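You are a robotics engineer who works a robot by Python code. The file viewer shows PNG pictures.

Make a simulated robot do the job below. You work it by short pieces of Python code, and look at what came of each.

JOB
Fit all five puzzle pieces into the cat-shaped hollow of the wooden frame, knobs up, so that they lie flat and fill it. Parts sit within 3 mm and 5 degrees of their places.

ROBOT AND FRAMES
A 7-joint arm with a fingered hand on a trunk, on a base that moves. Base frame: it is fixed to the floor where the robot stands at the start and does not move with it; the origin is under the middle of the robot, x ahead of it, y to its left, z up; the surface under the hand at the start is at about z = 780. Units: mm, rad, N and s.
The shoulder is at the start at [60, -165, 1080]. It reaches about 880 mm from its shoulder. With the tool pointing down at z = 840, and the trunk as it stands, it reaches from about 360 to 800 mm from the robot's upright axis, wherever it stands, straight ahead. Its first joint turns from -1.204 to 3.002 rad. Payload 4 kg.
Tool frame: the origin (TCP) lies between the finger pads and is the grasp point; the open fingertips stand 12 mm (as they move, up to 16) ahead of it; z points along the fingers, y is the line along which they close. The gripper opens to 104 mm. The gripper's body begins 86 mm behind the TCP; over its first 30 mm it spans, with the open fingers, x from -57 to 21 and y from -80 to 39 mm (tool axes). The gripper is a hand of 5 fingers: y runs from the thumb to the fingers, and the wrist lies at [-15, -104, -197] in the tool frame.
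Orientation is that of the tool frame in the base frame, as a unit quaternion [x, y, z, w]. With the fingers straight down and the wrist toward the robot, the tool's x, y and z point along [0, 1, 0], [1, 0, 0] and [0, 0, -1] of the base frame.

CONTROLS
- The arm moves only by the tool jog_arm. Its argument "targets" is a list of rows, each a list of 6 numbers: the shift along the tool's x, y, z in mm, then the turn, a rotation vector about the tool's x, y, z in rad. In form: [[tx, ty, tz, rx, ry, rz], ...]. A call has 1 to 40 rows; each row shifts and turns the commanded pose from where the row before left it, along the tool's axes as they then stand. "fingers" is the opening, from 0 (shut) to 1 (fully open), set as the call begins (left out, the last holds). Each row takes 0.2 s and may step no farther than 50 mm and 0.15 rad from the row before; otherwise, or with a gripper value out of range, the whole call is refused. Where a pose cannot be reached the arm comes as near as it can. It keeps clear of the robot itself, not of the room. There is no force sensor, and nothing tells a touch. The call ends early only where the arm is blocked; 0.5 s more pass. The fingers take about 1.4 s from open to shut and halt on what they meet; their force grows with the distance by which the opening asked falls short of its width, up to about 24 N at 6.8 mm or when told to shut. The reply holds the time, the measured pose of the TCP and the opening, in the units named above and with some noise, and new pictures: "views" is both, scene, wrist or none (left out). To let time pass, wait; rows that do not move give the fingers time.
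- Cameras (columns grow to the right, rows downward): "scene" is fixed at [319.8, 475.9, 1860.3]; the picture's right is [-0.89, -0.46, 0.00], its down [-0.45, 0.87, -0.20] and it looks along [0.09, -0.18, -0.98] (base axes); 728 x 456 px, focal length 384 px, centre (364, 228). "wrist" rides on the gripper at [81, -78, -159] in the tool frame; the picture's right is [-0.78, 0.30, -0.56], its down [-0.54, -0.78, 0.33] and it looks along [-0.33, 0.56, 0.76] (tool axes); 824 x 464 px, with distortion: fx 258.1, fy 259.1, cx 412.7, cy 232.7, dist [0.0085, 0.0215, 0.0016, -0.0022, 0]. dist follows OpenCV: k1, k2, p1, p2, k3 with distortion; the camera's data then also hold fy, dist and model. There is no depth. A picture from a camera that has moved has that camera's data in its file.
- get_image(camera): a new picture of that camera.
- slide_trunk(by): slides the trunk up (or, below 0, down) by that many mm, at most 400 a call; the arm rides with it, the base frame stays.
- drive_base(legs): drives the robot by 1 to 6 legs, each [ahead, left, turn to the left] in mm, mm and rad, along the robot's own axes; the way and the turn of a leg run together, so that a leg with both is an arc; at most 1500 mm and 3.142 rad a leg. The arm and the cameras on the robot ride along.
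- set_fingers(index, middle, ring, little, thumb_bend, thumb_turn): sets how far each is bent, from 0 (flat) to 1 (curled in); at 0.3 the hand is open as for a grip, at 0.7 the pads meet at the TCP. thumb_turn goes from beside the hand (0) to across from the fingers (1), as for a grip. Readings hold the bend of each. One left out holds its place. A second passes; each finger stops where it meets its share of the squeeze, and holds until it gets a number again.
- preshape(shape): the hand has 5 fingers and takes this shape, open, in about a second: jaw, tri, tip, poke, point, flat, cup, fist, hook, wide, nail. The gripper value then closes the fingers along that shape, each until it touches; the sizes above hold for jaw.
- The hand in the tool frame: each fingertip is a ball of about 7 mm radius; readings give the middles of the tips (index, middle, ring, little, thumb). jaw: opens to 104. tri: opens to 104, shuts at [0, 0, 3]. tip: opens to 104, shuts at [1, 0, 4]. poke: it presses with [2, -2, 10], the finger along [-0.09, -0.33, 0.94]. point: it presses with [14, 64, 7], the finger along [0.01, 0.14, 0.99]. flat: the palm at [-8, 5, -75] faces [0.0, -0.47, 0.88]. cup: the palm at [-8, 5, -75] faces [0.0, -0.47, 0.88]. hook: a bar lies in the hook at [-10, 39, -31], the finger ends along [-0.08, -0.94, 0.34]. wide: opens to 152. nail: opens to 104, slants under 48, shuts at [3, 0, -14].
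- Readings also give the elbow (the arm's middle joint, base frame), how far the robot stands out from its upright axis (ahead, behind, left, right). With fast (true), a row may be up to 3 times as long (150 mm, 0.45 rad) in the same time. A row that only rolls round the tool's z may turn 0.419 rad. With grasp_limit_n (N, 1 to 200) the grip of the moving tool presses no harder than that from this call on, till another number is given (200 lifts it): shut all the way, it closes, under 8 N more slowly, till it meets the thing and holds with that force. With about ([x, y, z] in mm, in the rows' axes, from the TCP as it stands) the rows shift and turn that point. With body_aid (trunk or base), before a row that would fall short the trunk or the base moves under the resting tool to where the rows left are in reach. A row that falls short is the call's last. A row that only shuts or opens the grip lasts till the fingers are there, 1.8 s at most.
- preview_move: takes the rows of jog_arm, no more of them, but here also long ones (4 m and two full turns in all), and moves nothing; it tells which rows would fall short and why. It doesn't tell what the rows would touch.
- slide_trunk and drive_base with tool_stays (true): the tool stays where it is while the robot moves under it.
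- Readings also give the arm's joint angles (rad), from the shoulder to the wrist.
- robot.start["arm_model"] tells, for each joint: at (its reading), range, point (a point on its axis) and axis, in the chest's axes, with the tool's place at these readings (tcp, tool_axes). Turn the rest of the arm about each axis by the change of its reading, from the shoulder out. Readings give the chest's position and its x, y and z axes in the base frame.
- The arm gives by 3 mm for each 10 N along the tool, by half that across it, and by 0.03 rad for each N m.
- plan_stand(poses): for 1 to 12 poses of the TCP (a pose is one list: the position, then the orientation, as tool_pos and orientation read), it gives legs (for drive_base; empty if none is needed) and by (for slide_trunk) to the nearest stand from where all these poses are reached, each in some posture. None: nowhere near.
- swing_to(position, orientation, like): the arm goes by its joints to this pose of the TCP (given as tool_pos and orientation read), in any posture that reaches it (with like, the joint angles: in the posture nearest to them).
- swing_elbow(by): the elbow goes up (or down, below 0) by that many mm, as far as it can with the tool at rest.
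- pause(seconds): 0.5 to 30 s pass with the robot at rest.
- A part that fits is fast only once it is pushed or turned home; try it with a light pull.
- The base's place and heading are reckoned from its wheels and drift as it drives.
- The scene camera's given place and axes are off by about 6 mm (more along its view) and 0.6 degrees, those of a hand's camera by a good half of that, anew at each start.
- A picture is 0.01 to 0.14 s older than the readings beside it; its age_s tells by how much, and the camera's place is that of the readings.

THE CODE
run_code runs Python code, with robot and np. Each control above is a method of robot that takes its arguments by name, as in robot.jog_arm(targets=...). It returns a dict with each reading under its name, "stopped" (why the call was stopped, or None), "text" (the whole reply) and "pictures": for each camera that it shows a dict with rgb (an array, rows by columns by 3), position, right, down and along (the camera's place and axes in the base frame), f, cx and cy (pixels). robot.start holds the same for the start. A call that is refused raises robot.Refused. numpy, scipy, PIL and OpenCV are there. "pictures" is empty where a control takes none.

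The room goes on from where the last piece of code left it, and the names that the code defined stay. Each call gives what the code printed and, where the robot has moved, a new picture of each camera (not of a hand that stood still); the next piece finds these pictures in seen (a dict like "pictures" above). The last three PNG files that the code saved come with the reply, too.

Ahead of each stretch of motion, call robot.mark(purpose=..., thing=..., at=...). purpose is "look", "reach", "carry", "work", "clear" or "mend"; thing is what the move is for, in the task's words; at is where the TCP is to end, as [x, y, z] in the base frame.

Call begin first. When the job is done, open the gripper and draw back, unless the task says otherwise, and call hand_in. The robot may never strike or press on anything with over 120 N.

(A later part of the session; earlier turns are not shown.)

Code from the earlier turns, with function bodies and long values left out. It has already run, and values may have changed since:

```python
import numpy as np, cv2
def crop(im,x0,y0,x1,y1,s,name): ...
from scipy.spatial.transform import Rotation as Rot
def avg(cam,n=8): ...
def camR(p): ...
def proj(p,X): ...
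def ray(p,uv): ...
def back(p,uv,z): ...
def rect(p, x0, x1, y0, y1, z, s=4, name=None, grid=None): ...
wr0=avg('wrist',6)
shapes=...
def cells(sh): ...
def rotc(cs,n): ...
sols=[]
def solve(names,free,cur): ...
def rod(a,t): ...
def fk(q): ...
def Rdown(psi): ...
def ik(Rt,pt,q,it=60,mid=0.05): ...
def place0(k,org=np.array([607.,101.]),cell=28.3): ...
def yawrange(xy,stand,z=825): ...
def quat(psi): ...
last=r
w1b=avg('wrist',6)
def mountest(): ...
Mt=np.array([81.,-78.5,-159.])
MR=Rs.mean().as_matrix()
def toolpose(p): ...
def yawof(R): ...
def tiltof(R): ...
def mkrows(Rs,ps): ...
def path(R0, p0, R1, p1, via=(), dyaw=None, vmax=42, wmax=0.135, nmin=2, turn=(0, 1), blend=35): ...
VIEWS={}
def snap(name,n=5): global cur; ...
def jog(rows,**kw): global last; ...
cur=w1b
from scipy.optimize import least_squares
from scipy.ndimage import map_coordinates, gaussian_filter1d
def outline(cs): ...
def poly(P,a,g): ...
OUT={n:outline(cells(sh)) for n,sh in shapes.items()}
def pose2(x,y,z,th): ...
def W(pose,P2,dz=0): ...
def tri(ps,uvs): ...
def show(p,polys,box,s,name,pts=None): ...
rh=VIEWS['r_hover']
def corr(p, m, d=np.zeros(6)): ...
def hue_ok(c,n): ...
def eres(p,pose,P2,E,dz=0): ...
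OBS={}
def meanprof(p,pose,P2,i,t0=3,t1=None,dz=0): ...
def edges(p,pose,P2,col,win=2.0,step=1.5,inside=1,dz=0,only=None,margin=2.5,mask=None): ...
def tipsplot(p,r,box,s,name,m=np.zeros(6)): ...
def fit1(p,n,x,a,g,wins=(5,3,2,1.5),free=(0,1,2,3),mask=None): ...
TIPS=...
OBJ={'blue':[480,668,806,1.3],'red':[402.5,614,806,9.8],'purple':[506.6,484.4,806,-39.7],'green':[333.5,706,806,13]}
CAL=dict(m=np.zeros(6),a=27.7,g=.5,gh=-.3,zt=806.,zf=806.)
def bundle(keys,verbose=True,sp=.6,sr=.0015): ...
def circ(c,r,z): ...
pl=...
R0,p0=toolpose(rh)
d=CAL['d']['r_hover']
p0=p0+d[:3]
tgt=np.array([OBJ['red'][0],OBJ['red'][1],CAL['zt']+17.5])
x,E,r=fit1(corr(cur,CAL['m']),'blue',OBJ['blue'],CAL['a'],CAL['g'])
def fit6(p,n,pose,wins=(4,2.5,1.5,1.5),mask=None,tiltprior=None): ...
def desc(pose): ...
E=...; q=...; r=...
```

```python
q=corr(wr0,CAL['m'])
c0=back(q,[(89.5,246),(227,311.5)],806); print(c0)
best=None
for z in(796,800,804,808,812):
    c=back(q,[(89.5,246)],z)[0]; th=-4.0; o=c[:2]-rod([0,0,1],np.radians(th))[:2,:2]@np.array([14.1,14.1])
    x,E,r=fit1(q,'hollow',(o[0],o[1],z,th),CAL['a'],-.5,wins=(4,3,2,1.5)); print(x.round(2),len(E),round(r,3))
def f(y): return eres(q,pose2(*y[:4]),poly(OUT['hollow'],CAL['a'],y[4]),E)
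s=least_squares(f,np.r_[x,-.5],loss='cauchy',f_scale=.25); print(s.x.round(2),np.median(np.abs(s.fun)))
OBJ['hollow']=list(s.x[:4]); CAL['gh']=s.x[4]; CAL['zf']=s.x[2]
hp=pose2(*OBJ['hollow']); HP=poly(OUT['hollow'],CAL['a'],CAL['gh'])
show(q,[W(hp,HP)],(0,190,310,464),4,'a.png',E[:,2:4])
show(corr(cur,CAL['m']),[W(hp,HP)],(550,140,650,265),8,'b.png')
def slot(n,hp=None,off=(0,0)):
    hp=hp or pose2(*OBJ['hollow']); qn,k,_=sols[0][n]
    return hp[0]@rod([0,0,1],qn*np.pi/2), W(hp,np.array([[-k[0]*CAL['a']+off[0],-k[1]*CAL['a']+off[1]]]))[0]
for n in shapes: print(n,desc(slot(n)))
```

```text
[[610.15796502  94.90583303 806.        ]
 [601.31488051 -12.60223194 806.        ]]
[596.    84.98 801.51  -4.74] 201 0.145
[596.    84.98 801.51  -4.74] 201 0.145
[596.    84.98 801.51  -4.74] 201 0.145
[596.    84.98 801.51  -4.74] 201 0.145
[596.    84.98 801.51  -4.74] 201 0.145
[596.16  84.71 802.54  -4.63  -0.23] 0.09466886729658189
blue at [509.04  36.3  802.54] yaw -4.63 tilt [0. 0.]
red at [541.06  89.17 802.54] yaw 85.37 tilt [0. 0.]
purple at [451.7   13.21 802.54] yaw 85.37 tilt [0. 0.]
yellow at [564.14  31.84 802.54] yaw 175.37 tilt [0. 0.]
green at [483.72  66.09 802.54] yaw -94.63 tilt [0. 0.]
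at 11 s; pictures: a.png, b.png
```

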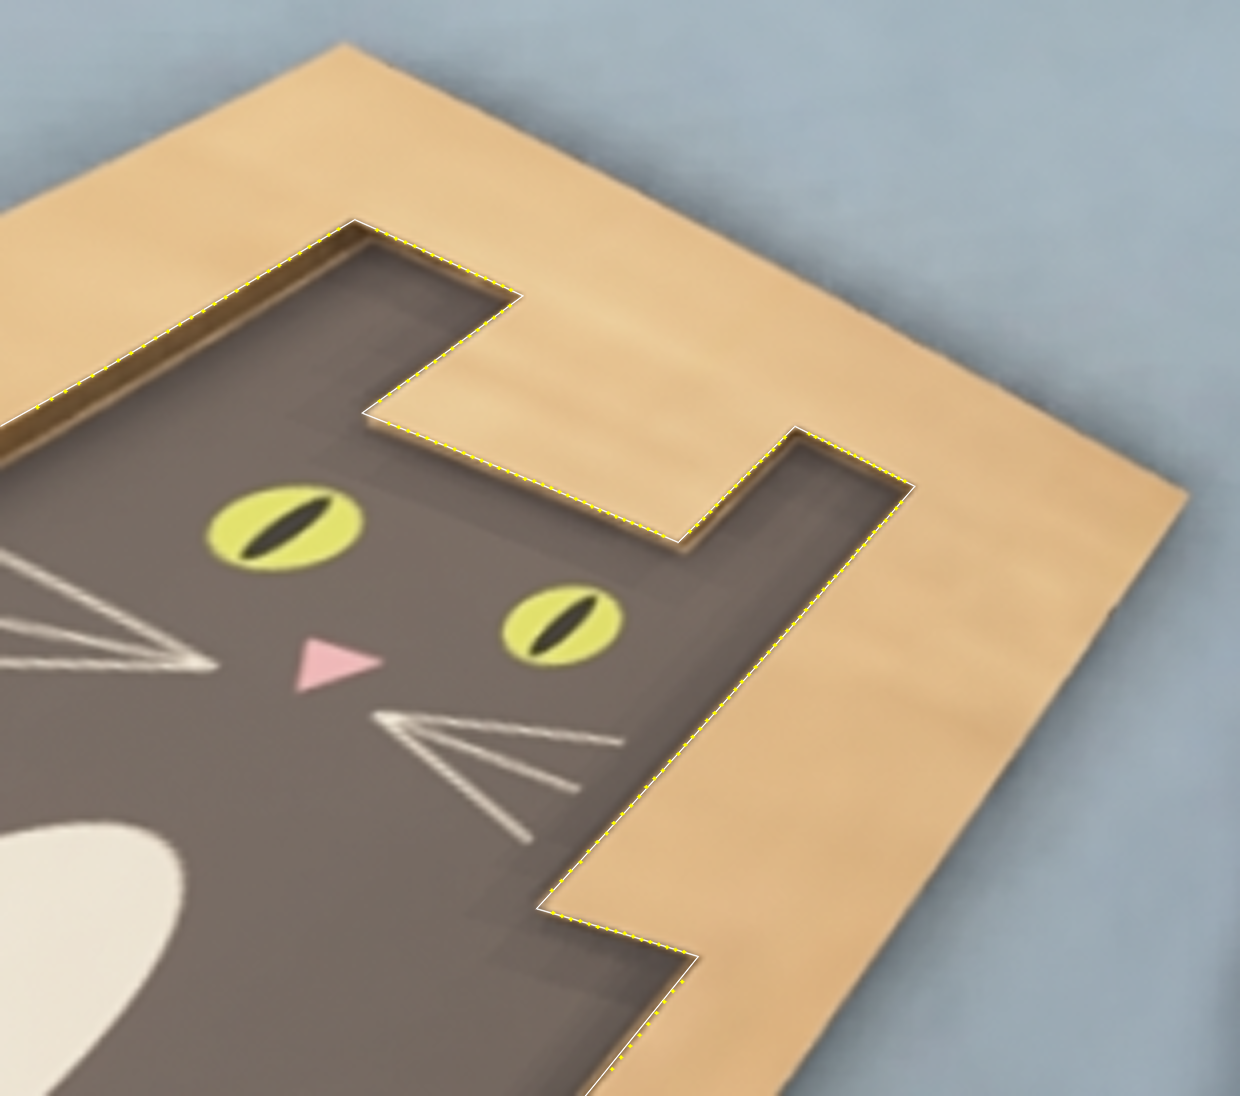

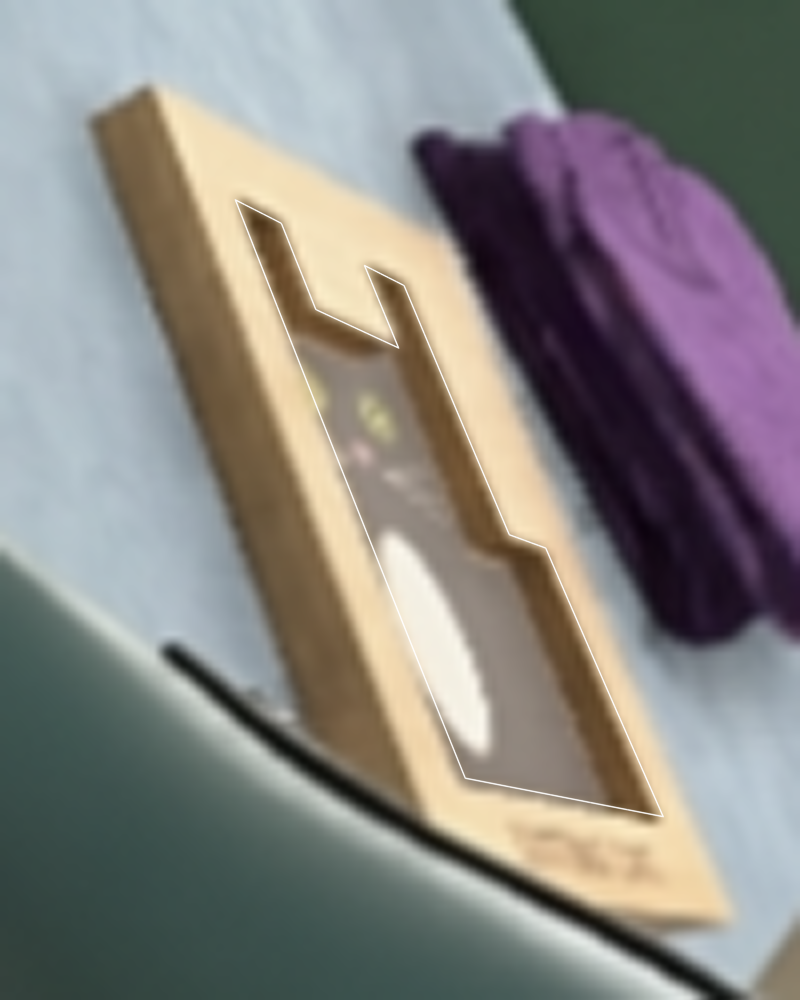

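```python
CAL['gn']=0.; CAL['fs']=0.; CAL['pp']=np.zeros(2)
def eres(p,pose,P2,E,dz=0,gn=None):
    if len(E)==0: return np.zeros(0)
    i=E[:,0].astype(int); Q=P2[i]+E[:,1:2]*(P2[(i+1)%len(P2)]-P2[i])
    b=(CAL['gn'] if gn is None else gn)*(E[:,6]==1)
    return ((proj(p,W(pose,Q,dz))-E[:,2:4])*E[:,4:6]).sum(1)+b
def corr(p,m,d=np.zeros(6),fs=None,pp=None):
    R,t=toolpose(p); R=Rot.from_rotvec(d[3:]).as_matrix()@R; t=t+d[:3]
    q={k:v for k,v in p.items()}; Rc=R@Rot.from_rotvec(m[3:]).as_matrix()@MR
    q['position']=t+R@(Mt+m[:3]); q['right'],q['down'],q['along']=Rc.T
    fs=CAL['fs'] if fs is None else fs; pp=CAL['pp'] if pp is None else pp
    q['f']=p['f']*(1+fs); q['fy']=p['fy']*(1+fs); q['cx']=p['cx']+pp[0]; q['cy']=p['cy']+pp[1]
    return q
def bundle(keys,verbose=True,sp=.6,sr=.0015):
    vs=sorted({k[0] for k in keys}); ns=sorted({k[1] for k in keys}); N=15
    x0=np.r_[CAL['m'],CAL['a'],CAL['g'],CAL['gh'],CAL['zt'],CAL['zf'],CAL['gn'],CAL['fs'],CAL['pp'],np.array([np.array(OBJ[n])[[0,1,3]] for n in ns]).ravel(),np.zeros(6*len(vs))]
    def un(x):
        o=x[N:N+3*len(ns)].reshape(-1,3); return x[:6],x[6],x[7],x[8],x[9],x[10],x[11],x[12],x[13:15],dict(zip(ns,o)),dict(zip(vs,x[N+3*len(ns):].reshape(-1,6)))
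    def f(x):
        m,a,g,gh,zt,zf,gn,fs,pp,o,d=un(x); res=[m[:3]/3,m[3:]/.006,[(g-.5)/1,(gh+.3)/1,(zf-803)/20,gn/.3,fs/.004],pp/1.]
        cams={v:corr(VIEWS[v],m,d[v],fs,pp) for v in vs}
        for v in vs: res+=[d[v][:3]/(sp if v!='start' else 6),d[v][3:]/(sr if v!='start' else np.array([sr,sr,.015]))]
        for v,n in keys:
            hol=n=='hollow'; r=eres(cams[v],pose2(o[n][0],o[n][1],zf if hol else zt,o[n][2]),poly(OUT[n],a,gh if hol else g),OBS[v,n][1],gn=gn)
            r=r/.2; res.append(np.sign(r)*np.sqrt(2*np.log1p(r*r/2))*.3)
        R,t=toolpose(rh); c=corr(rh,m,np.zeros(6),fs,pp)
        for X,uv in TIPS: res.append((proj(c,R@X+t)[0]-uv)/1.2)
        return np.concatenate(res)
    s=least_squares(f,x0,x_scale='jac'); m,a,g,gh,zt,zf,gn,fs,pp,o,d=un(s.x)
    sd=np.sqrt(np.diag(np.linalg.inv(s.jac.T@s.jac)))
    CAL.update(m=m,a=a,g=g,gh=gh,zt=zt,zf=zf,d=d,gn=gn,fs=fs,pp=pp)
    for n in ns: OBJ[n]=[o[n][0],o[n][1],zf if n=='hollow' else zt,o[n][2]]
    if verbose:
        print('cost %.1f'%s.cost,'m',m[:3].round(2),np.degrees(m[3:]).round(2),'sd',sd[:3].round(2),np.degrees(sd[3:6]).round(2)); print('a,g,gh,zt,zf,gn,fs,pp',s.x[6:N].round(3),sd[6:N].round(3))
        for n in ns: print(' ',n,np.round(OBJ[n],2))
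        for v in vs: print(' ',v,d[v][:3].round(2),np.degrees(d[v][3:]).round(2))
VIEWS['start']=wr0; OBS['start','hollow']=(OBJ['hollow'],E)
bundle(list(OBS))
for v,n in OBS:
    ps,E,r=fit6(corr(VIEWS[v],CAL['m'],CAL['d'][v]),n,pose2(*OBJ[n])); print(v,n,desc(ps),len(E),round(r,3))
ps,E,r=fit6(corr(cur,CAL['m']),'red',pose2(405,612.8,807.7,8.7)); print(desc(ps))
def inhand(p,ps):
    R,t=toolpose(p); return R.T@ps[0],R.T@(ps[1]-t)
def toolfor(G,ps,dz=0):
    R=ps[0]@G[0].T; return R,ps[1]+[0,0,dz]-R@G[1]
G=inhand(cur,ps); R1,p1=toolfor(G,slot('red'),45); print(p1,yawof(R1),tiltof(R1),G[1])
R0,p0=toolpose(cur)
rows=path(R0,p0,R1,p1,via=[p0+[0,0,70]],turn=(.1,1),blend=50)
print(len(rows),robot.preview_move(targets=rows)['text'])
```

```text
cost 27.2 m [2.4  2.53 4.05] [-0.08 -0.36  0.27] sd [0.92 0.74 1.2 ] [0.15 0.12 0.21]
a,g,gh,zt,zf,gn,fs,pp [ 27.701   0.725  -0.244 803.535 801.872   0.332   0.     -0.069  -0.681] [0.106 0.075 0.07  1.531 5.985 0.103 0.003 0.626 0.47 ]
  blue [482.15 667.27 803.53   1.08]
  hollow [595.75  84.57 801.87  -4.71]
  purple [509.39 484.89 803.53 -40.08]
  red [403.69 612.53 803.53   9.43]
  r_hover [-0.59 -0.45  0.3 ] [-0.01 -0.01 -0.03]
  r_pre [ 0.11  0.22 -0.18] [0.03 0.03 0.01]
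  start [0.01 0.   0.1 ] [-0.01 -0.   -0.  ]
  w1b [ 0.48  0.24 -0.12] [-0.02 -0.03 -0.02]
w1b blue at [482.15 667.18 803.76] yaw 1.02 tilt [-0.24  0.03] 189 0.057
w1b purple at [509.47 484.76 802.6 ] yaw -40.15 tilt [0.32 0.71] 144 0.033
r_hover blue at [482.72 666.58 802.05] yaw 1.27 tilt [-0.84 -0.69] 170 0.077
r_hover red at [403.69 612.61 803.8 ] yaw 9.41 tilt [ 0.02 -0.08] 187 0.041
r_pre red at [403.63 612.84 803.97] yaw 9.43 tilt [-0.12  0.01] 141 0.048
r_pre blue at [482.35 667.05 803.17] yaw 1.28 tilt [-0.44 -0.18] 182 0.06
start hollow at [595.76  84.58 801.77] yaw -4.70 tilt [ 0.43 -0.21] 203 0.088
at [404.95 612.98 807.65] yaw 8.61 tilt [-3.74 -1.59]
[540.79093796  88.75356722 860.77917089] 42.58128166875467 [ 0.88712079 -3.90303843] [ 1.28137114  0.5360429  13.84510778]
17 every row is in reach
fingertips at the last pose, as now bent (base frame): [[542.0, 102.0, 851.0], [555.0, 91.0, 852.0], [553.0, 71.0, 915.0], [559.0, 62.0, 921.0], [532.0, 82.0, 854.0]]
at 11 s; pictures: scene, wrist
```

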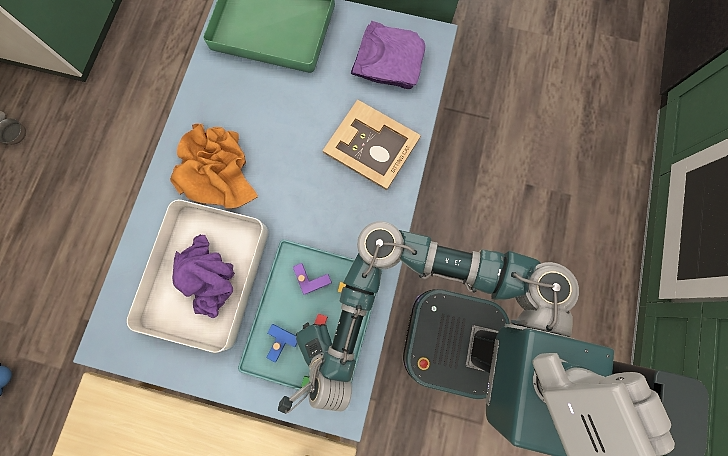

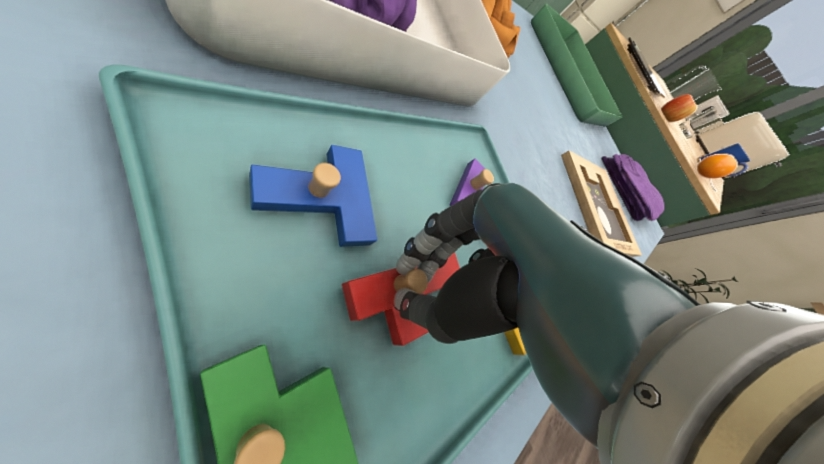

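```python
robot.mark(purpose="carry",thing="red puzzle piece",at=[float(v) for v in p1.round(1)])
jog(rows); print(last['text'])
snap('r_over')
def held(p,G):
    R,t=toolpose(p); return R@G[0],t+R@G[1]
q=corr(cur,CAL['m'])
ps,E,r=fit6(q,'red',held(cur,G),wins=(6,4,2.5,1.5,1.5)); print('piece',desc(ps),len(E),r); G=inhand(cur,ps); print(G[1])
x,Eh,r=fit1(q,'hollow',OBJ['hollow'],CAL['a'],CAL['gh'],wins=(8,5,3,2,1.5)); print(x.round(2),len(Eh),r)
show(q,[W(pose2(*x),poly(OUT['hollow'],CAL['a'],CAL['gh']))],(250,170,560,464),4,'a.png',np.r_[E[:,2:4],Eh[:,2:4]])
```

```text
clock: 14.4
tool_pos: [542.1, 90.3, 857.5]
orientation: [0.399, 0.916, -0.024, 0.017]
gripper_width: 6.0
shape: tri
bend: [0.69, 0.68, 1.0, 1.0, 0.67, 1.0]
fingertips: [[8.9, 8.2, 3.9], [-9.7, 10.4, 4.0], [-24.6, -4.2, -66.7], [-37.4, -5.9, -70.9], [0.0, -10.2, 2.7]]
joint angles: [1.742, 1.436, -1.843, 1.431, 1.918, -0.927, -0.651]
elbow: [155.4, -30.0, 1090.1]
joints allow a turn about the tool's z of: [3.665, -1.745]
trunk travel left (down, up): [-578.0, 332.0]
robot x, y, heading: [-86.6, 426.8, 0.248]
stands out: [581.0, 240.0, 240.0, 579.0]
chest position: [-82.2, 419.7, 1085.8]
chest axes: [[0.97, 0.2433, -0.0018], [-0.2433, 0.97, 0.0043], [0.0028, -0.0038, 1.0]]
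r_over tcp [542.13  91.17 856.56] yaw 42.84 tilt [ 0.68 -3.3 ] | read [542.1, 90.3, 857.5] 6.0 None
piece at [541.62  91.54 844.03] yaw 84.39 tilt [3.67 3.38] 107 0.11861383209675577
[ 1.24676975  0.26058788 12.476912  ]
[593.55  89.41 801.    -4.83] 244 0.09913040708825449
at 14 s; pictures: scene, wrist, a.png
```

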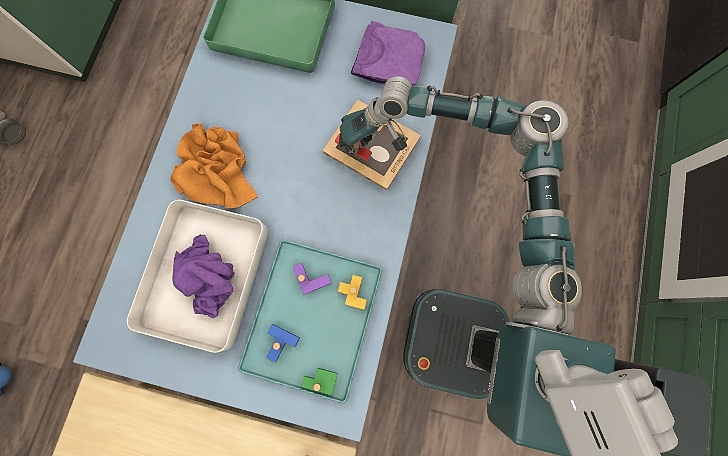

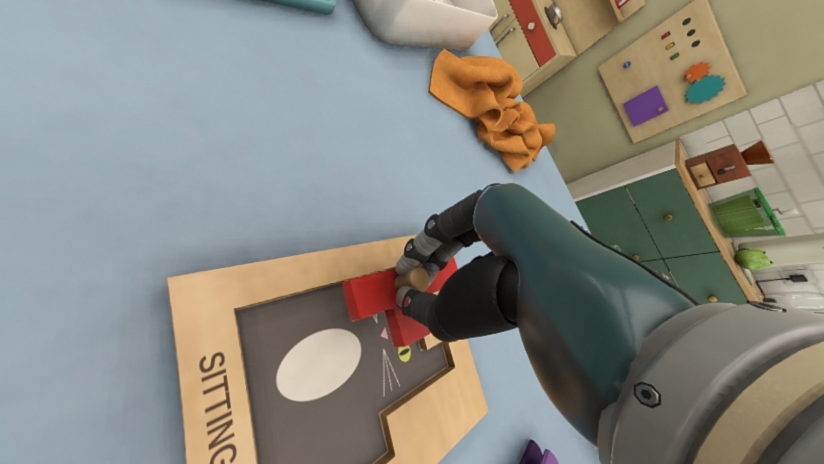

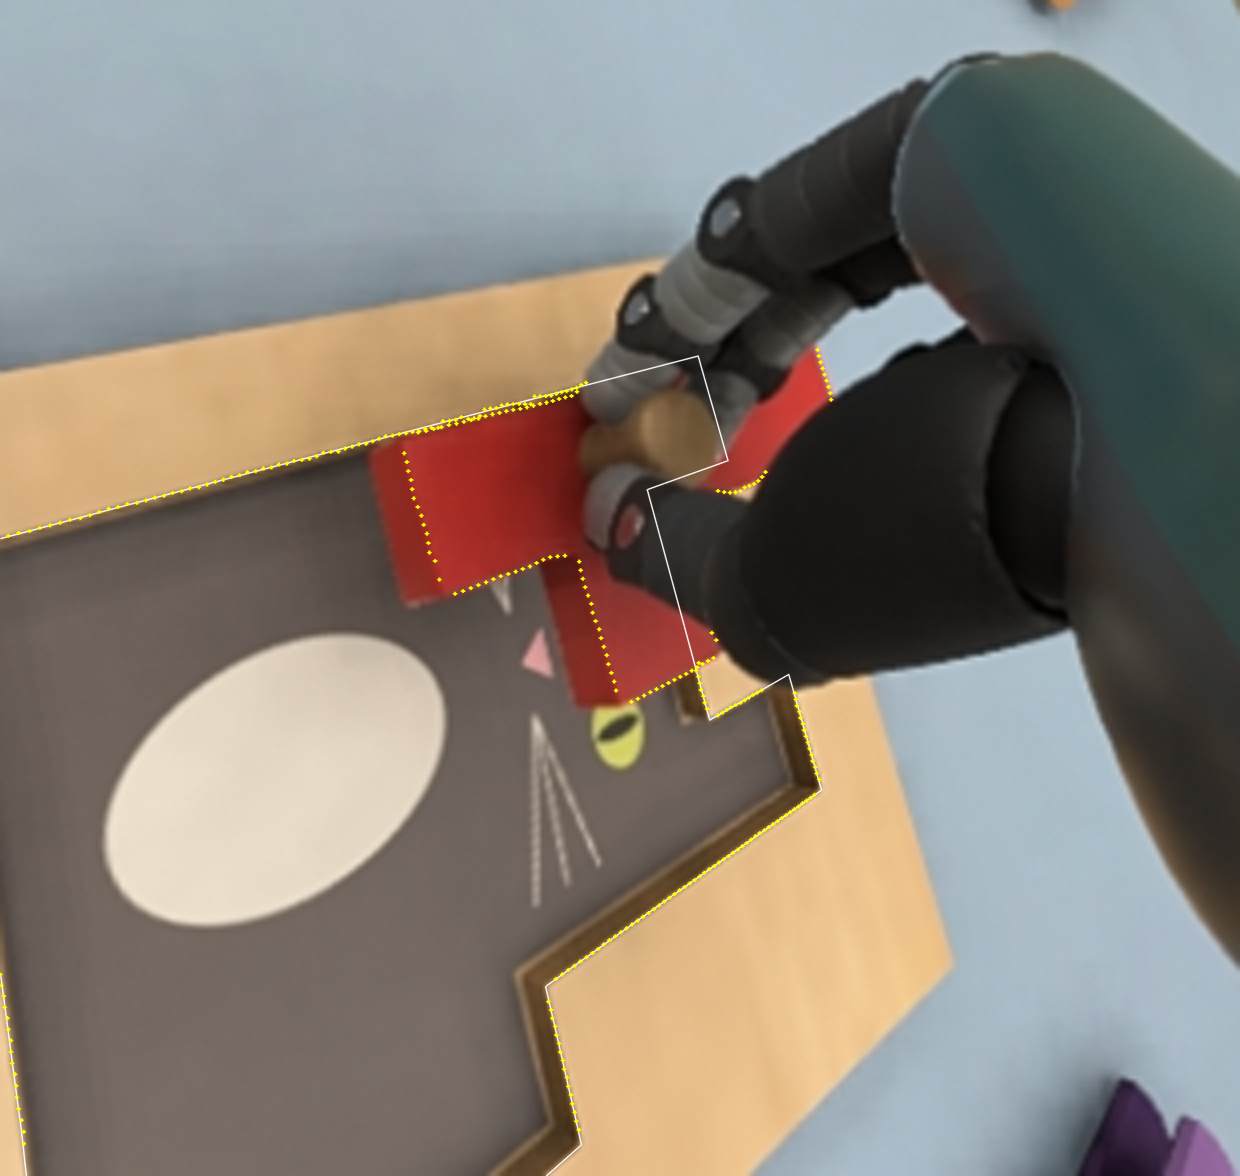

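```python
def wire(n,ps,th=10.5,kh=21.5,kr=8.5):
    P2=poly(OUT[n],CAL['a'],CAL['g']); c=np.array([[np.cos(a),np.sin(a)] for a in np.linspace(0,6.283,24)])
    return [W(ps,P2),W(ps,P2,-th),W(ps,c*kr,kh)]
show(q,wire('red',ps),(330,235,480,355),8,'a.png')
qg=corr(VIEWS['r_grip'],CAL['m']); pg,_,_=fit6(qg,'red',pose2(405,612.8,807.7,8.7))
show(qg,wire('red',pg),(330,235,480,355),8,'b.png')
crop(cur['rgb'],330,235,480,355,8,'c.png')
```

```text
at 14 s; pictures: a.png, b.png, c.png
```

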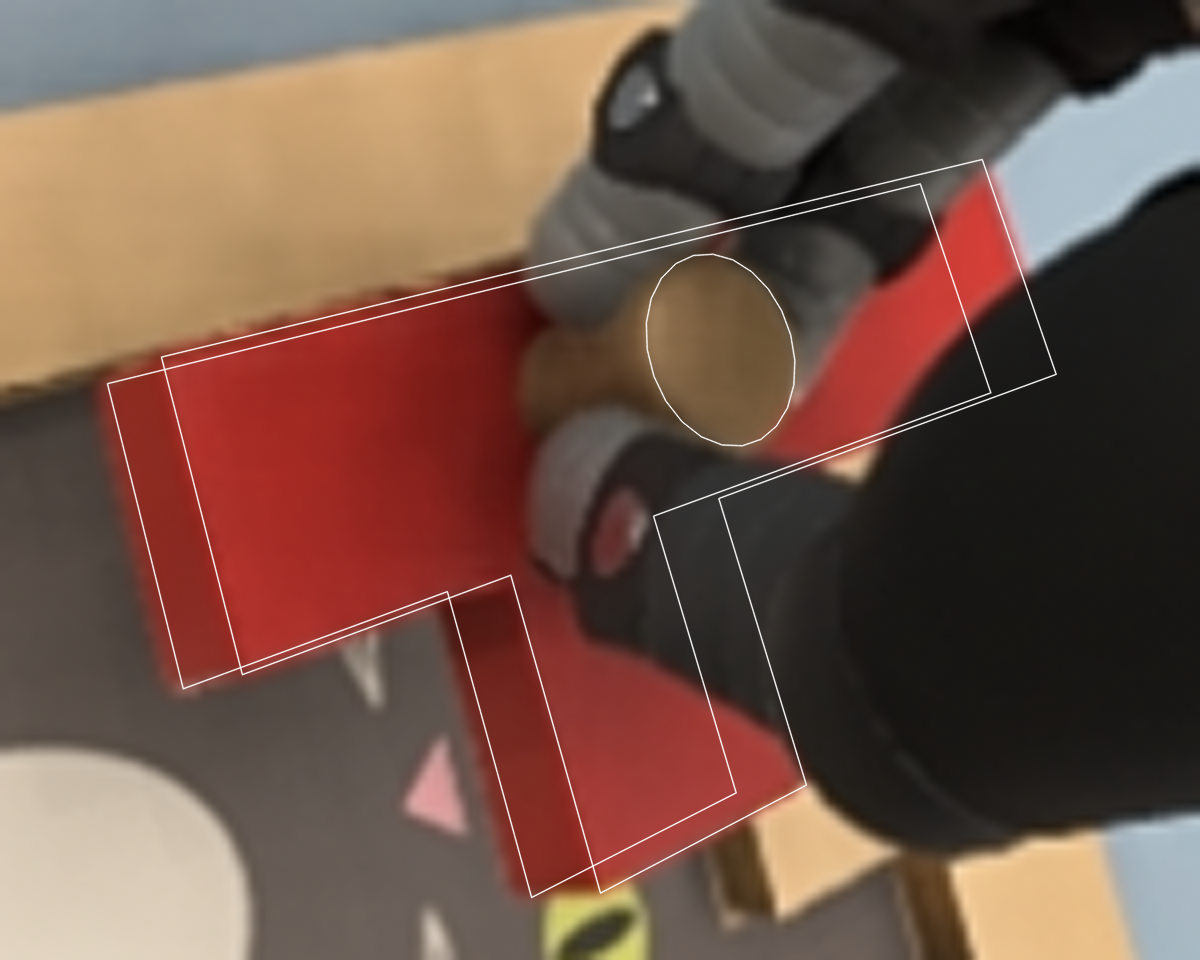

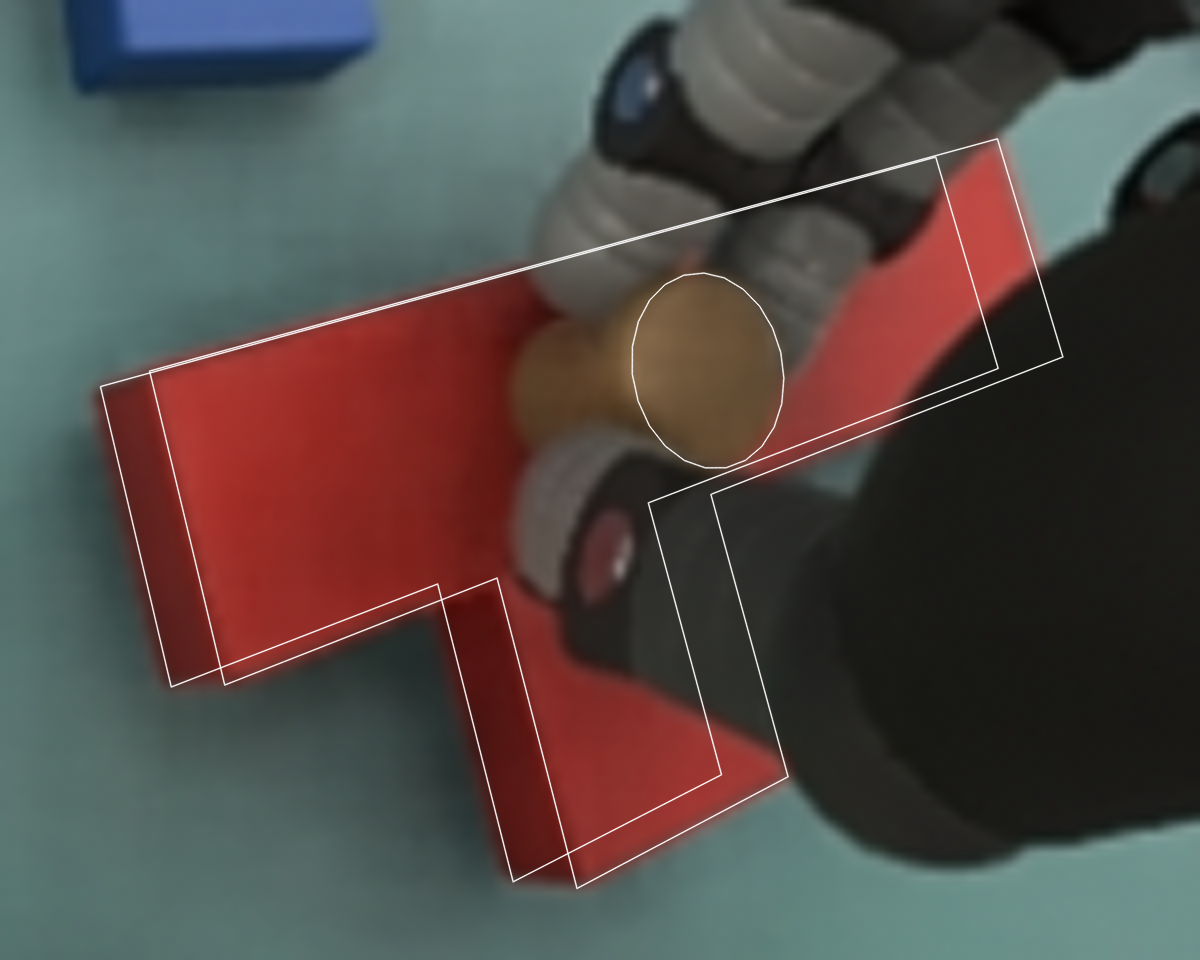

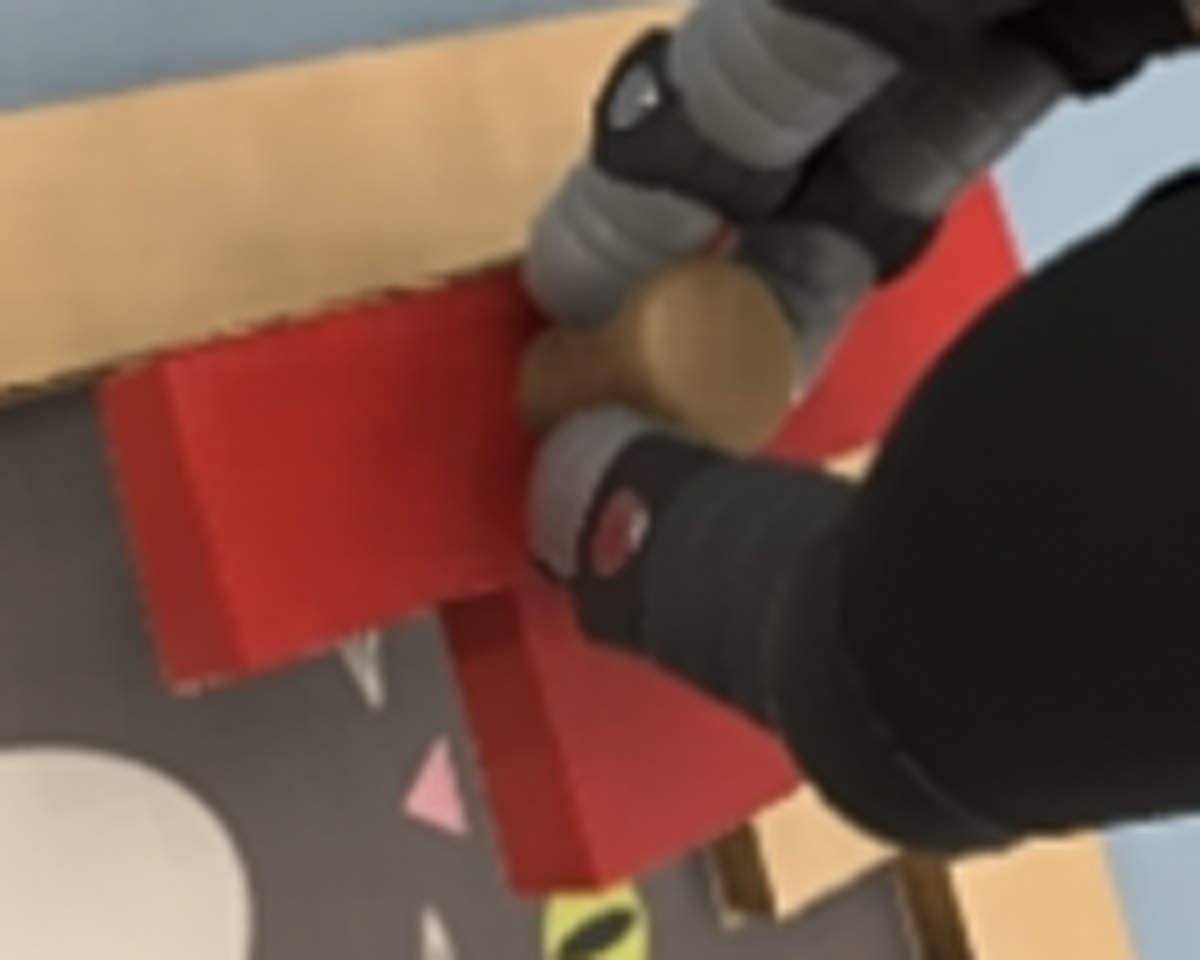

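```python
from scipy.ndimage import binary_dilation, binary_opening, label
LW=np.array([.299,.587,.114])
def handmask(p,grow=3):
    im=cv2.GaussianBlur(p['rgb'],(0,0),.7).astype(float)
    # where the hand can be in the picture, and grey or black there
    zone=np.zeros(im.shape[:2],np.uint8)
    cv2.fillPoly(zone,[np.array([(390,268),(402,236),(424,214),(445,192),(490,180),(824,180),(824,464),(590,464),(520,340),(470,362),(440,368),(415,358),(383,346),(380,310),(392,285)])],1)
    mx,mn=im.max(2),im.min(2)
    g=((mx-mn<22)|(mx<45))&(mx<175)&(zone>0)
    g=binary_opening(g,iterations=2); g[:,500:]|=(zone>0)[:,500:]
    return binary_dilation(g,iterations=grow)
def profiles(im,uv,nn,s):
    tg=np.c_[nn[:,1],-nn[:,0]]; prof=0
    for o in(-.7,0,.7):
        XY=uv[:,None,:]+s[None,:,None]*nn[:,None,:]+o*tg[:,None,:]
        prof=prof+np.stack([map_coordinates(im[...,c],[XY[...,1],XY[...,0]],order=1,mode='nearest') for c in range(3)],-1)/3
    return prof
CAL.update(th=11.8,kh=21.5,kr=8.5,gb=0.)
def model3(n,step=1.5,margin=2.5):
    # rows: nominal x,y ; outward normal x,y ; kind (0 top,1 bottom,2 cap)
    P2=poly(OUT[n],CAL['a'],0); out=[]
    for i in range(len(P2)):
        A,B=P2[i],P2[(i+1)%len(P2)]; L=np.linalg.norm(B-A); d=(B-A)/L
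        for t in np.arange(margin+.5,L-margin-.49,step):
            for k in(0,1): out.append((*(A+t*d)/CAL['a'],d[1],-d[0],k))
    for a in np.arange(0,6.283,.16): out.append((0,0,np.cos(a),np.sin(a),2))
    return np.array(out)
def pts3(M,c=None,out=0):
    c=c or CAL; k=M[:,4]
    xy=M[:,:2]*c['a']+M[:,2:4]*(np.where(k==2,c['kr'],-c['g'])+out)[:,None]
    return np.c_[xy,np.where(k==0,0,np.where(k==1,-c['th'],c['kh']))]
def edges3(p,pose,n,win,mask=None,kinds=(0,1,2),reject=None):
    im=p['rgb'].astype(np.float32); M=model3(n); M=M[np.isin(M[:,4],kinds)]; R,t=pose
    w3=lambda X:X@R.T+t
    X=pts3(M); uv=proj(p,w3(X)); T=np.c_[-M[:,3],M[:,2],0*M[:,0]]
    tg=proj(p,w3(X+.3*T))-uv; tg/=np.linalg.norm(tg,axis=1)[:,None]; nn=np.c_[-tg[:,1],tg[:,0]]
    nn*=np.sign(((proj(p,w3(pts3(M,out=.5)))-uv)*nn).sum(1))[:,None]
    wall=((proj(p,w3(X-[0,0,10]))-uv)*nn).sum(1)
    top=proj(p,W(pose,poly(OUT[n],CAL['a'],CAL['g']))).astype(np.float32)
    c=np.array([[np.cos(a),np.sin(a)] for a in np.linspace(0,6.283,16)])
    knob=cv2.convexHull(np.r_[proj(p,W(pose,c*8.7,CAL['kh'])),proj(p,W(pose,c*7,0))].astype(np.float32))
    s=np.arange(-12,12.01,.1); prof=profiles(im,uv,nn,s)
    gl=gaussian_filter1d(prof@LW,4,axis=1,order=1)*10
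    gc=gaussian_filter1d(prof,6,axis=1,order=1)*10; gc=gc-(gc@LW)[...,None]
    w=np.where(np.abs(s)<=win)[0]; out=[]
    for j in range(len(M)):
        u=uv[j]; k=M[j,4]
        if not(6<u[0]<im.shape[1]-7 and 6<u[1]<im.shape[0]-7): continue
        if k<2:
            if mask is not None and mask[int(round(u[1])),int(round(u[0]))]: continue
            if cv2.pointPolygonTest(knob,(float(u[0]),float(u[1])),True)>-2.5: continue
        if reject is not None and reject(u,k,wall[j]): continue
        if k==1 and(wall[j]<2.5 or cv2.pointPolygonTest(top,(float(u[0]),float(u[1])),True)>-2.5): continue
        if k==0 and wall[j]>1.8: m=-gl[j]; typ=0
        elif k==0 and wall[j]>.3: continue
        elif k==2:
            if wall[j]>0.5: continue
            m=np.sqrt(gl[j]**2+.5*(gc[j]**2).sum(1)); typ=3
        else:
            ci=prof[j,max(w[0]-15,0)]; ci=ci-ci@LW; ci/=np.linalg.norm(ci)+1e-6
            m=np.linalg.norm(gc[j],axis=1)*((gc[j]@ci)<0); typ=1 if k==0 else 2
        ks=[i for i in w if m[i]>=m[i-1] and m[i]>m[i+1] and m[i]>max(4,(.45 if typ==0 else .9)*m[w].max())]
        if not ks: continue
        i=ks[0]; ci=prof[j,[i-(30 if typ<2 else 22)]]
        if k<2 and not hue_ok(ci*(1 if typ<2 else 200/ci.max()),n)[0]: continue
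        if k==2 and not hue_ok(ci*200/ci.max(),'wood')[0]: continue
        ds=s[i]+.1*.5*(m[i-1]-m[i+1])/(m[i-1]-2*m[i]+m[i+1])
        out.append((*M[j],*(u+ds*nn[j]),*nn[j],typ))
    return np.array(out).reshape(-1,10)
def res3(p,pose,E,c=None):
    c=c or CAL
    return ((proj(p,pts3(E,c)@pose[0].T+pose[1])-E[:,5:7])*E[:,7:9]).sum(1)+c['gn']*((E[:,9]==1)|(E[:,9]==2))
# thickness and cap from the pieces that lie flat
for v,n in[('r_pre','red'),('r_pre','blue'),('r_hover','red'),('r_hover','blue'),('w1b','blue')]:
    qq=corr(VIEWS[v],CAL['m'],CAL['d'][v]); po=pose2(*OBJ[n]); E=edges3(qq,po,n,2,handmask(qq))
    def f(y):
        c=dict(CAL); c.update(th=y[0],kh=y[1],kr=y[2]); return res3(qq,(po[0],po[1]+[y[3],y[4],0]),E,c)
    s=least_squares(f,[11.8,21.5,8.5,0,0],loss='cauchy',f_scale=.25); print(v,n,s.x.round(2),[(E[:,9]==k).sum() for k in range(4)],np.median(np.abs(s.fun)).round(3))
```

```text
r_pre red [12.21 21.74  8.41 -0.03  0.06] [np.int64(15), np.int64(56), np.int64(15), np.int64(22)] 0.076
r_pre blue [12.11 21.63  8.46  0.01 -0.02] [np.int64(88), np.int64(89), np.int64(64), np.int64(22)] 0.093
r_hover red [12.22 21.72  8.43  0.   -0.03] [np.int64(30), np.int64(140), np.int64(30), np.int64(22)] 0.048
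r_hover blue [11.32 21.57  8.54 -0.01  0.05] [np.int64(77), np.int64(89), np.int64(56), np.int64(23)] 0.101
w1b blue [11.46 21.28  8.67 -0.01 -0.  ] [np.int64(52), np.int64(133), np.int64(49), np.int64(21)] 0.069
at 14 s; pictures: none, as the robot has not moved
```

```python
CAL.update(th=12.1,kh=21.7,kr=8.43)
def fit3(p,n,pose,wins=(4,2.5,1.5,1.5),reject=None,flat=False,usemask=True,prior=None):
    R,t=pose; mask=handmask(p) if usemask else None
    for w in wins:
        E=edges3(p,(R,t),n,w,mask,reject=reject)
        ps=lambda y:(Rot.from_rotvec(y[3:]/57.3).as_matrix()@R,t+y[:3])
        def f(y):
            r=res3(p,ps(y),E)/max(.25,w/6); r=np.sign(r)*np.sqrt(np.log1p(r*r))*max(.25,w/6)
            return np.r_[r,y*.05,(y[2:5]*30 if flat else []),(prior(ps(y)) if prior else [])]
        s=least_squares(f,np.zeros(6)); R,t=ps(s.x)
    sd=np.sqrt(np.diag(np.linalg.inv(s.jac.T@s.jac)))*.4
    r=res3(p,(R,t),E)
    return (R,t),E,'n %s med %.3f sd %s'%([int((E[:,9]==k).sum()) for k in range(4)],np.median(np.abs(r)),sd.round(2))
def bodymask(p,n,ps,grow=4):
    m=np.zeros(p['rgb'].shape[:2],np.uint8); P2=poly(OUT[n],CAL['a'],CAL['g'])
    a,b=proj(p,W(ps,P2)),proj(p,W(ps,P2,-12))
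    cv2.fillPoly(m,[a.round().astype(np.int32)],1)
    for i in range(len(P2)):
        j=(i+1)%len(P2); cv2.fillPoly(m,[np.array([a[i],a[j],b[j],b[i]]).round().astype(np.int32)],1)
    c=np.array([[np.cos(a),np.sin(a)] for a in np.linspace(0,6.283,16)])
    cv2.fillPoly(m,[cv2.convexHull(np.r_[proj(p,W(ps,c*8.7,22)),proj(p,W(ps,c*7,0))].round().astype(np.int32))],1)
    return binary_dilation(m>0,iterations=grow)
def relpose(ps,sl):
    # the piece against its place: shift along the frame's up and left, height, turn, lean
    Rh=pose2(*OBJ['hollow'])[0]
    d=Rh.T@(ps[1]-sl[1]); Rr=ps[0]@sl[0].T
    return 'up %.2f left %.2f z %.2f | turn %.2f | lean(up,left) %s'%(*d,np.degrees(np.arctan2(Rr[1,0]-Rr[0,1],Rr[0,0]+Rr[1,1])),np.degrees(Rh.T@Rr[:,2])[:2].round(2))
for v,po in[('r_pre',pose2(*OBJ['red'])),('r_grip',pg),('r_over',ps)]:
    qq=corr(VIEWS[v],CAL['m']); p2,E,msg=fit3(qq,'red',po); Gi=inhand(VIEWS[v],p2)
    print(v,desc(p2),msg); print('   in hand',Gi[1].round(2),'axis',np.degrees(Gi[0][:2,2]).round(2),'neck',(Gi[1]+Gi[0][:,2]*(Gi[1][2]-3.7)).round(2))
ps=p2
mask=handmask(q)|bodymask(q,'red',ps)
x,Eh,r=fit1(q,'hollow',x,CAL['a'],CAL['gh'],wins=(2,1.5),mask=mask); print(x.round(2),len(Eh),r)
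OBS['r_over','hollow']=(x,Eh); OBJ['hollow']=list(x)
bundle(list(OBS))
show(q,[],(220,230,490,464),5,'a.png',np.r_[E[:,5:7],Eh[:,2:4]])
```

```text
r_pre at [403.54 612.53 804.01] yaw 9.44 tilt [-0.34  0.09] n [15, 56, 15, 22] med 0.048 sd [0.06 0.15 0.26 0.15 0.31 0.11]
   in hand [ 0.13 -0.41 17.59] axis [-0.18 -0.11] neck [ 0.09 -0.44  3.7 ]
r_grip at [405.   612.76 807.25] yaw 8.64 tilt [-3.39 -1.34] n [30, 59, 15, 20] med 0.067 sd [0.06 0.16 0.28 0.18 0.3  0.14]
   in hand [ 1.13  0.7  14.24] axis [-3.07 -1.85] neck [0.56 0.36 3.72]
r_over at [541.23  91.55 844.49] yaw 84.32 tilt [3.73 2.55] n [30, 63, 26, 19] med 0.100 sd [0.15 0.07 0.26 0.3  0.16 0.12]
   in hand [ 1.5  -0.03 12.01] axis [-3.54  2.73] neck [0.98 0.37 3.73]
[593.54  89.43 801.01  -4.82] 191 0.07629285243908199
cost 32.2 m [2.38 2.46 4.06] [-0.08 -0.36  0.26] sd [0.9  0.72 1.19] [0.14 0.11 0.21]
a,g,gh,zt,zf,gn,fs,pp [ 27.714   0.728  -0.247 803.469 800.923   0.334   0.     -0.099  -0.62 ] [0.104 0.074 0.066 1.511 1.542 0.103 0.003 0.597 0.444]
  blue [482.15 667.28 803.47   1.09]
  hollow [593.63  89.37 800.92  -4.81]
  purple [509.42 484.85 803.47 -40.07]
  red [403.67 612.51 803.47   9.44]
  r_hover [-0.61 -0.44  0.3 ] [-0.01 -0.01 -0.03]
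  r_over [ 0.02 -0.05  0.01] [ 0. -0.  0.]
  r_pre [ 0.11  0.23 -0.19] [0.03 0.03 0.01]
  start [-2.45  4.64 -0.72] [-0.   -0.   -0.11]
  w1b [ 0.5   0.21 -0.11] [-0.03 -0.03 -0.02]
at 14 s; pictures: a.png
```

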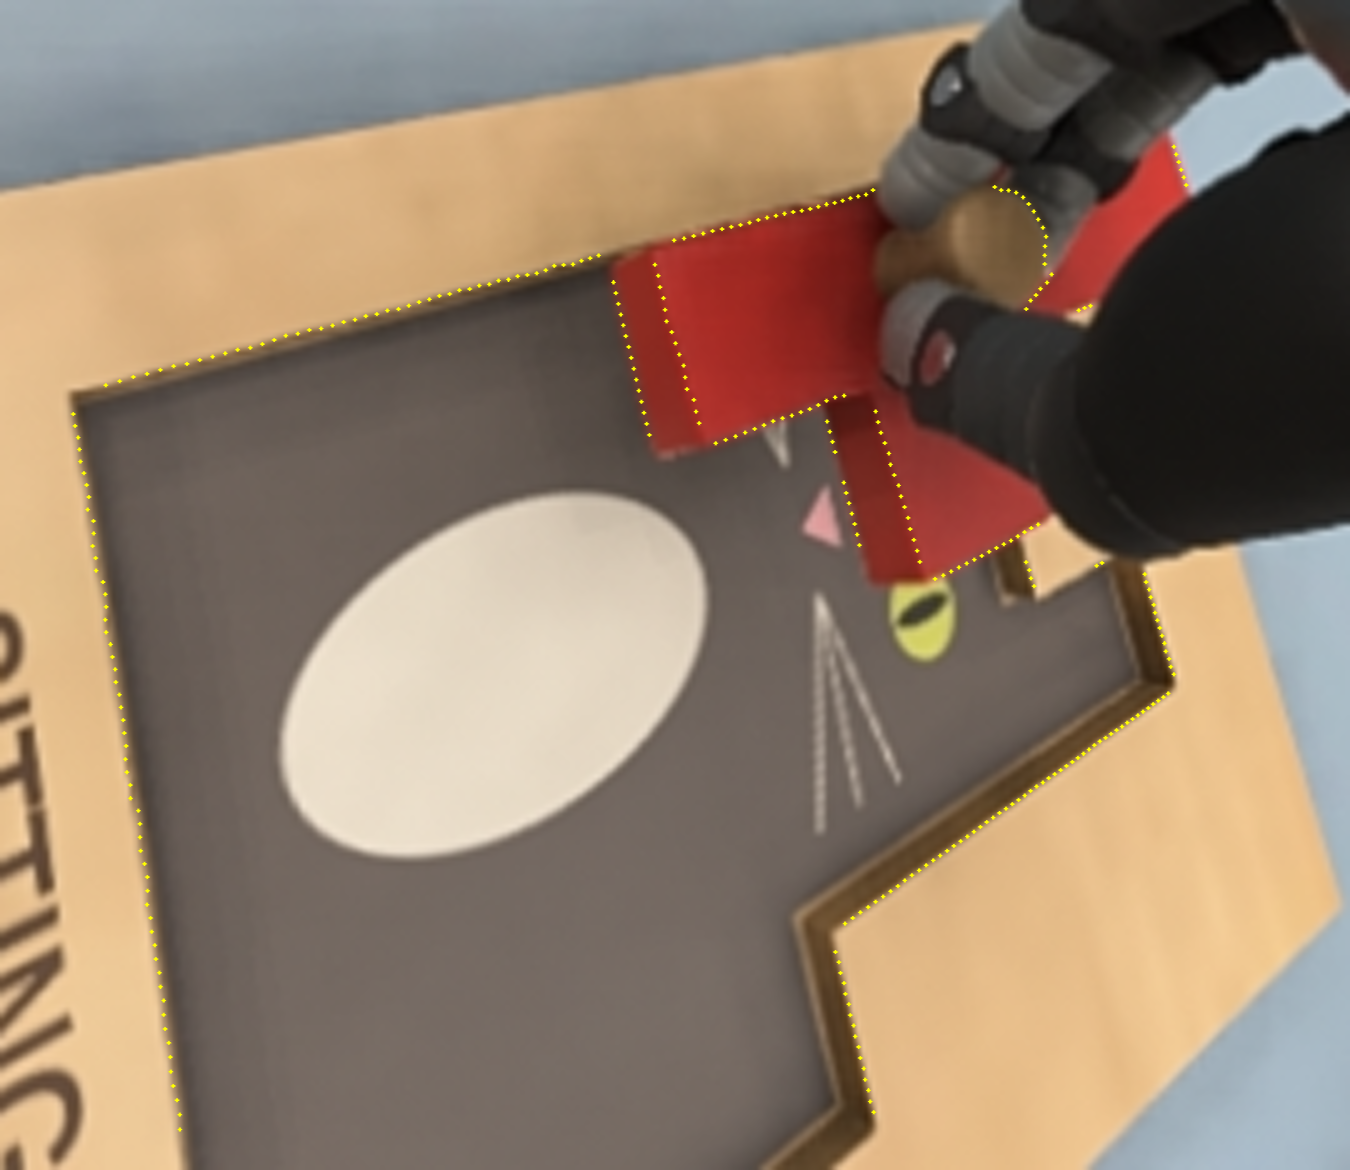

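```python
q=corr(cur,CAL['m'],CAL['d']['r_over']); hp=pose2(*OBJ['hollow']); HP=poly(OUT['hollow'],CAL['a'],CAL['gh'])
def camfor(v): return corr(VIEWS[v],CAL['m'],CAL['d'].get(v,np.zeros(6)))
print(OUT['hollow'])
for i in(1,2,3,4):
    A,B=HP[i],HP[(i+1)%len(HP)]; t=np.linspace(.25,.75,20)[:,None]; Q=A+t*(B-A)
    print(i,A.round(),B.round(),[int(np.mean(map_coordinates(cur['rgb']@LW,proj(q,W(hp,Q,-d))[:,::-1].T,order=1))) for d in range(-2,18)])
show(q,[W(hp,HP),W(hp,HP,-10)],(360,320,470,464),8,'b.png')
ps,E,msg=fit3(corr(cur,CAL['m']),'red',ps); G=inhand(cur,ps); print(relpose(ps,slot('red')))
R1,p1=toolfor(G,slot('red',off=(-1.5,0)),12+4); print(p1,yawof(R1),tiltof(R1))
R0,p0=toolpose(cur)
robot.mark(purpose="carry",thing="red puzzle piece",at=[float(v) for v in p1.round(1)])
jog(path(R0,p0,R1,p1,vmax=9,wmax=.04,turn=(0,.8)))
snap('r_low')
def look(n,name,box=(220,200,500,464),s=4,wins=(4,2.5,1.5,1.5)):
    global G,ps,hp
    q=corr(cur,CAL['m'])
    ps,E,msg=fit3(q,n,held(cur,G),wins=wins); G=inhand(cur,ps)
    mask=handmask(q)|bodymask(q,n,ps)
    for k,po in PLACED.items(): mask|=knobmask(q,po)
    x,Eh,r=fit1(q,'hollow',OBJ['hollow'],CAL['a'],CAL['gh'],wins=(wins[0]+1,3,2,1.5),mask=mask); OBJ['hollow']=list(x); OBS[name,'hollow']=(x,Eh)
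    print('hollow',x.round(2),len(Eh),round(r,3)); print(n,msg); print('  in hand',G[1].round(2),'axis',np.degrees(G[0][:2,2]).round(2),'neck',(G[1]+G[0][:,2]*(G[1][2]-3.7)).round(2))
    print('  ',relpose(ps,slot(n)))
    show(q,[],box,s,'a.png',np.r_[E[:,5:7],Eh[:,2:4]])
def knobmask(p,ps):
    m=np.zeros(p['rgb'].shape[:2],np.uint8); c=np.array([[np.cos(a),np.sin(a)] for a in np.linspace(0,6.283,16)])
    cv2.fillPoly(m,[cv2.convexHull(np.r_[proj(p,W(ps,c*8.7,22)),proj(p,W(ps,c*7,0))].round().astype(np.int32))],1)
    return binary_dilation(m>0,iterations=3)
PLACED={}
look('red','r_low')
```

```text
[[-5.5 -4.5]
 [-2.5 -4.5]
 [-2.5 -3.5]
 [ 0.5 -3.5]
 [ 0.5 -2.5]
 [-0.5 -2.5]
 [-0.5 -0.5]
 [ 0.5 -0.5]
 [ 0.5  0.5]
 [-5.5  0.5]]
1 [ -69. -125.] [-69. -97.] [189, 170, 131, 94, 73, 67, 66, 66, 65, 64, 66, 76, 91, 106, 108, 98, 87, 82, 82, 84]
2 [-69. -97.] [ 14. -97.] [185, 165, 133, 101, 80, 74, 73, 73, 72, 70, 73, 82, 93, 99, 96, 87, 81, 78, 80, 82]
3 [ 14. -97.] [ 14. -69.] [204, 188, 140, 88, 65, 60, 60, 59, 56, 53, 56, 67, 83, 89, 82, 78, 79, 82, 85, 87]
4 [ 14. -69.] [-14. -69.] [92, 111, 134, 157, 176, 188, 195, 197, 197, 197, 196, 193, 188, 182, 175, 169, 162, 155, 148, 141]
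up 3.06 left -2.24 z 43.53 | turn -0.94 | lean(up,left) [3.51 2.83]
[537.00061718  93.24968407 829.03326025] 43.79013851941759 [ 4.42356398 -0.70124659]
r_low tcp [537.71  91.01 829.66] yaw 43.43 tilt [ 4.53 -1.24] | read [536.9, 91.8, 828.3] 6.7 None
hollow [594.07  88.61 801.79  -4.85] 175 0.061
red n [30, 53, 15, 17] med 0.114 sd [0.19 0.07 0.28 0.34 0.16 0.17]
  in hand [ 1.6  -0.16 11.88] axis [-2.52  3.32] neck [1.24 0.31 3.72]
   up -1.27 left -1.60 z 15.91 | turn -1.04 | lean(up,left) [-0.54  1.65]
at 16 s; pictures: scene, wrist, b.png, a.png
```

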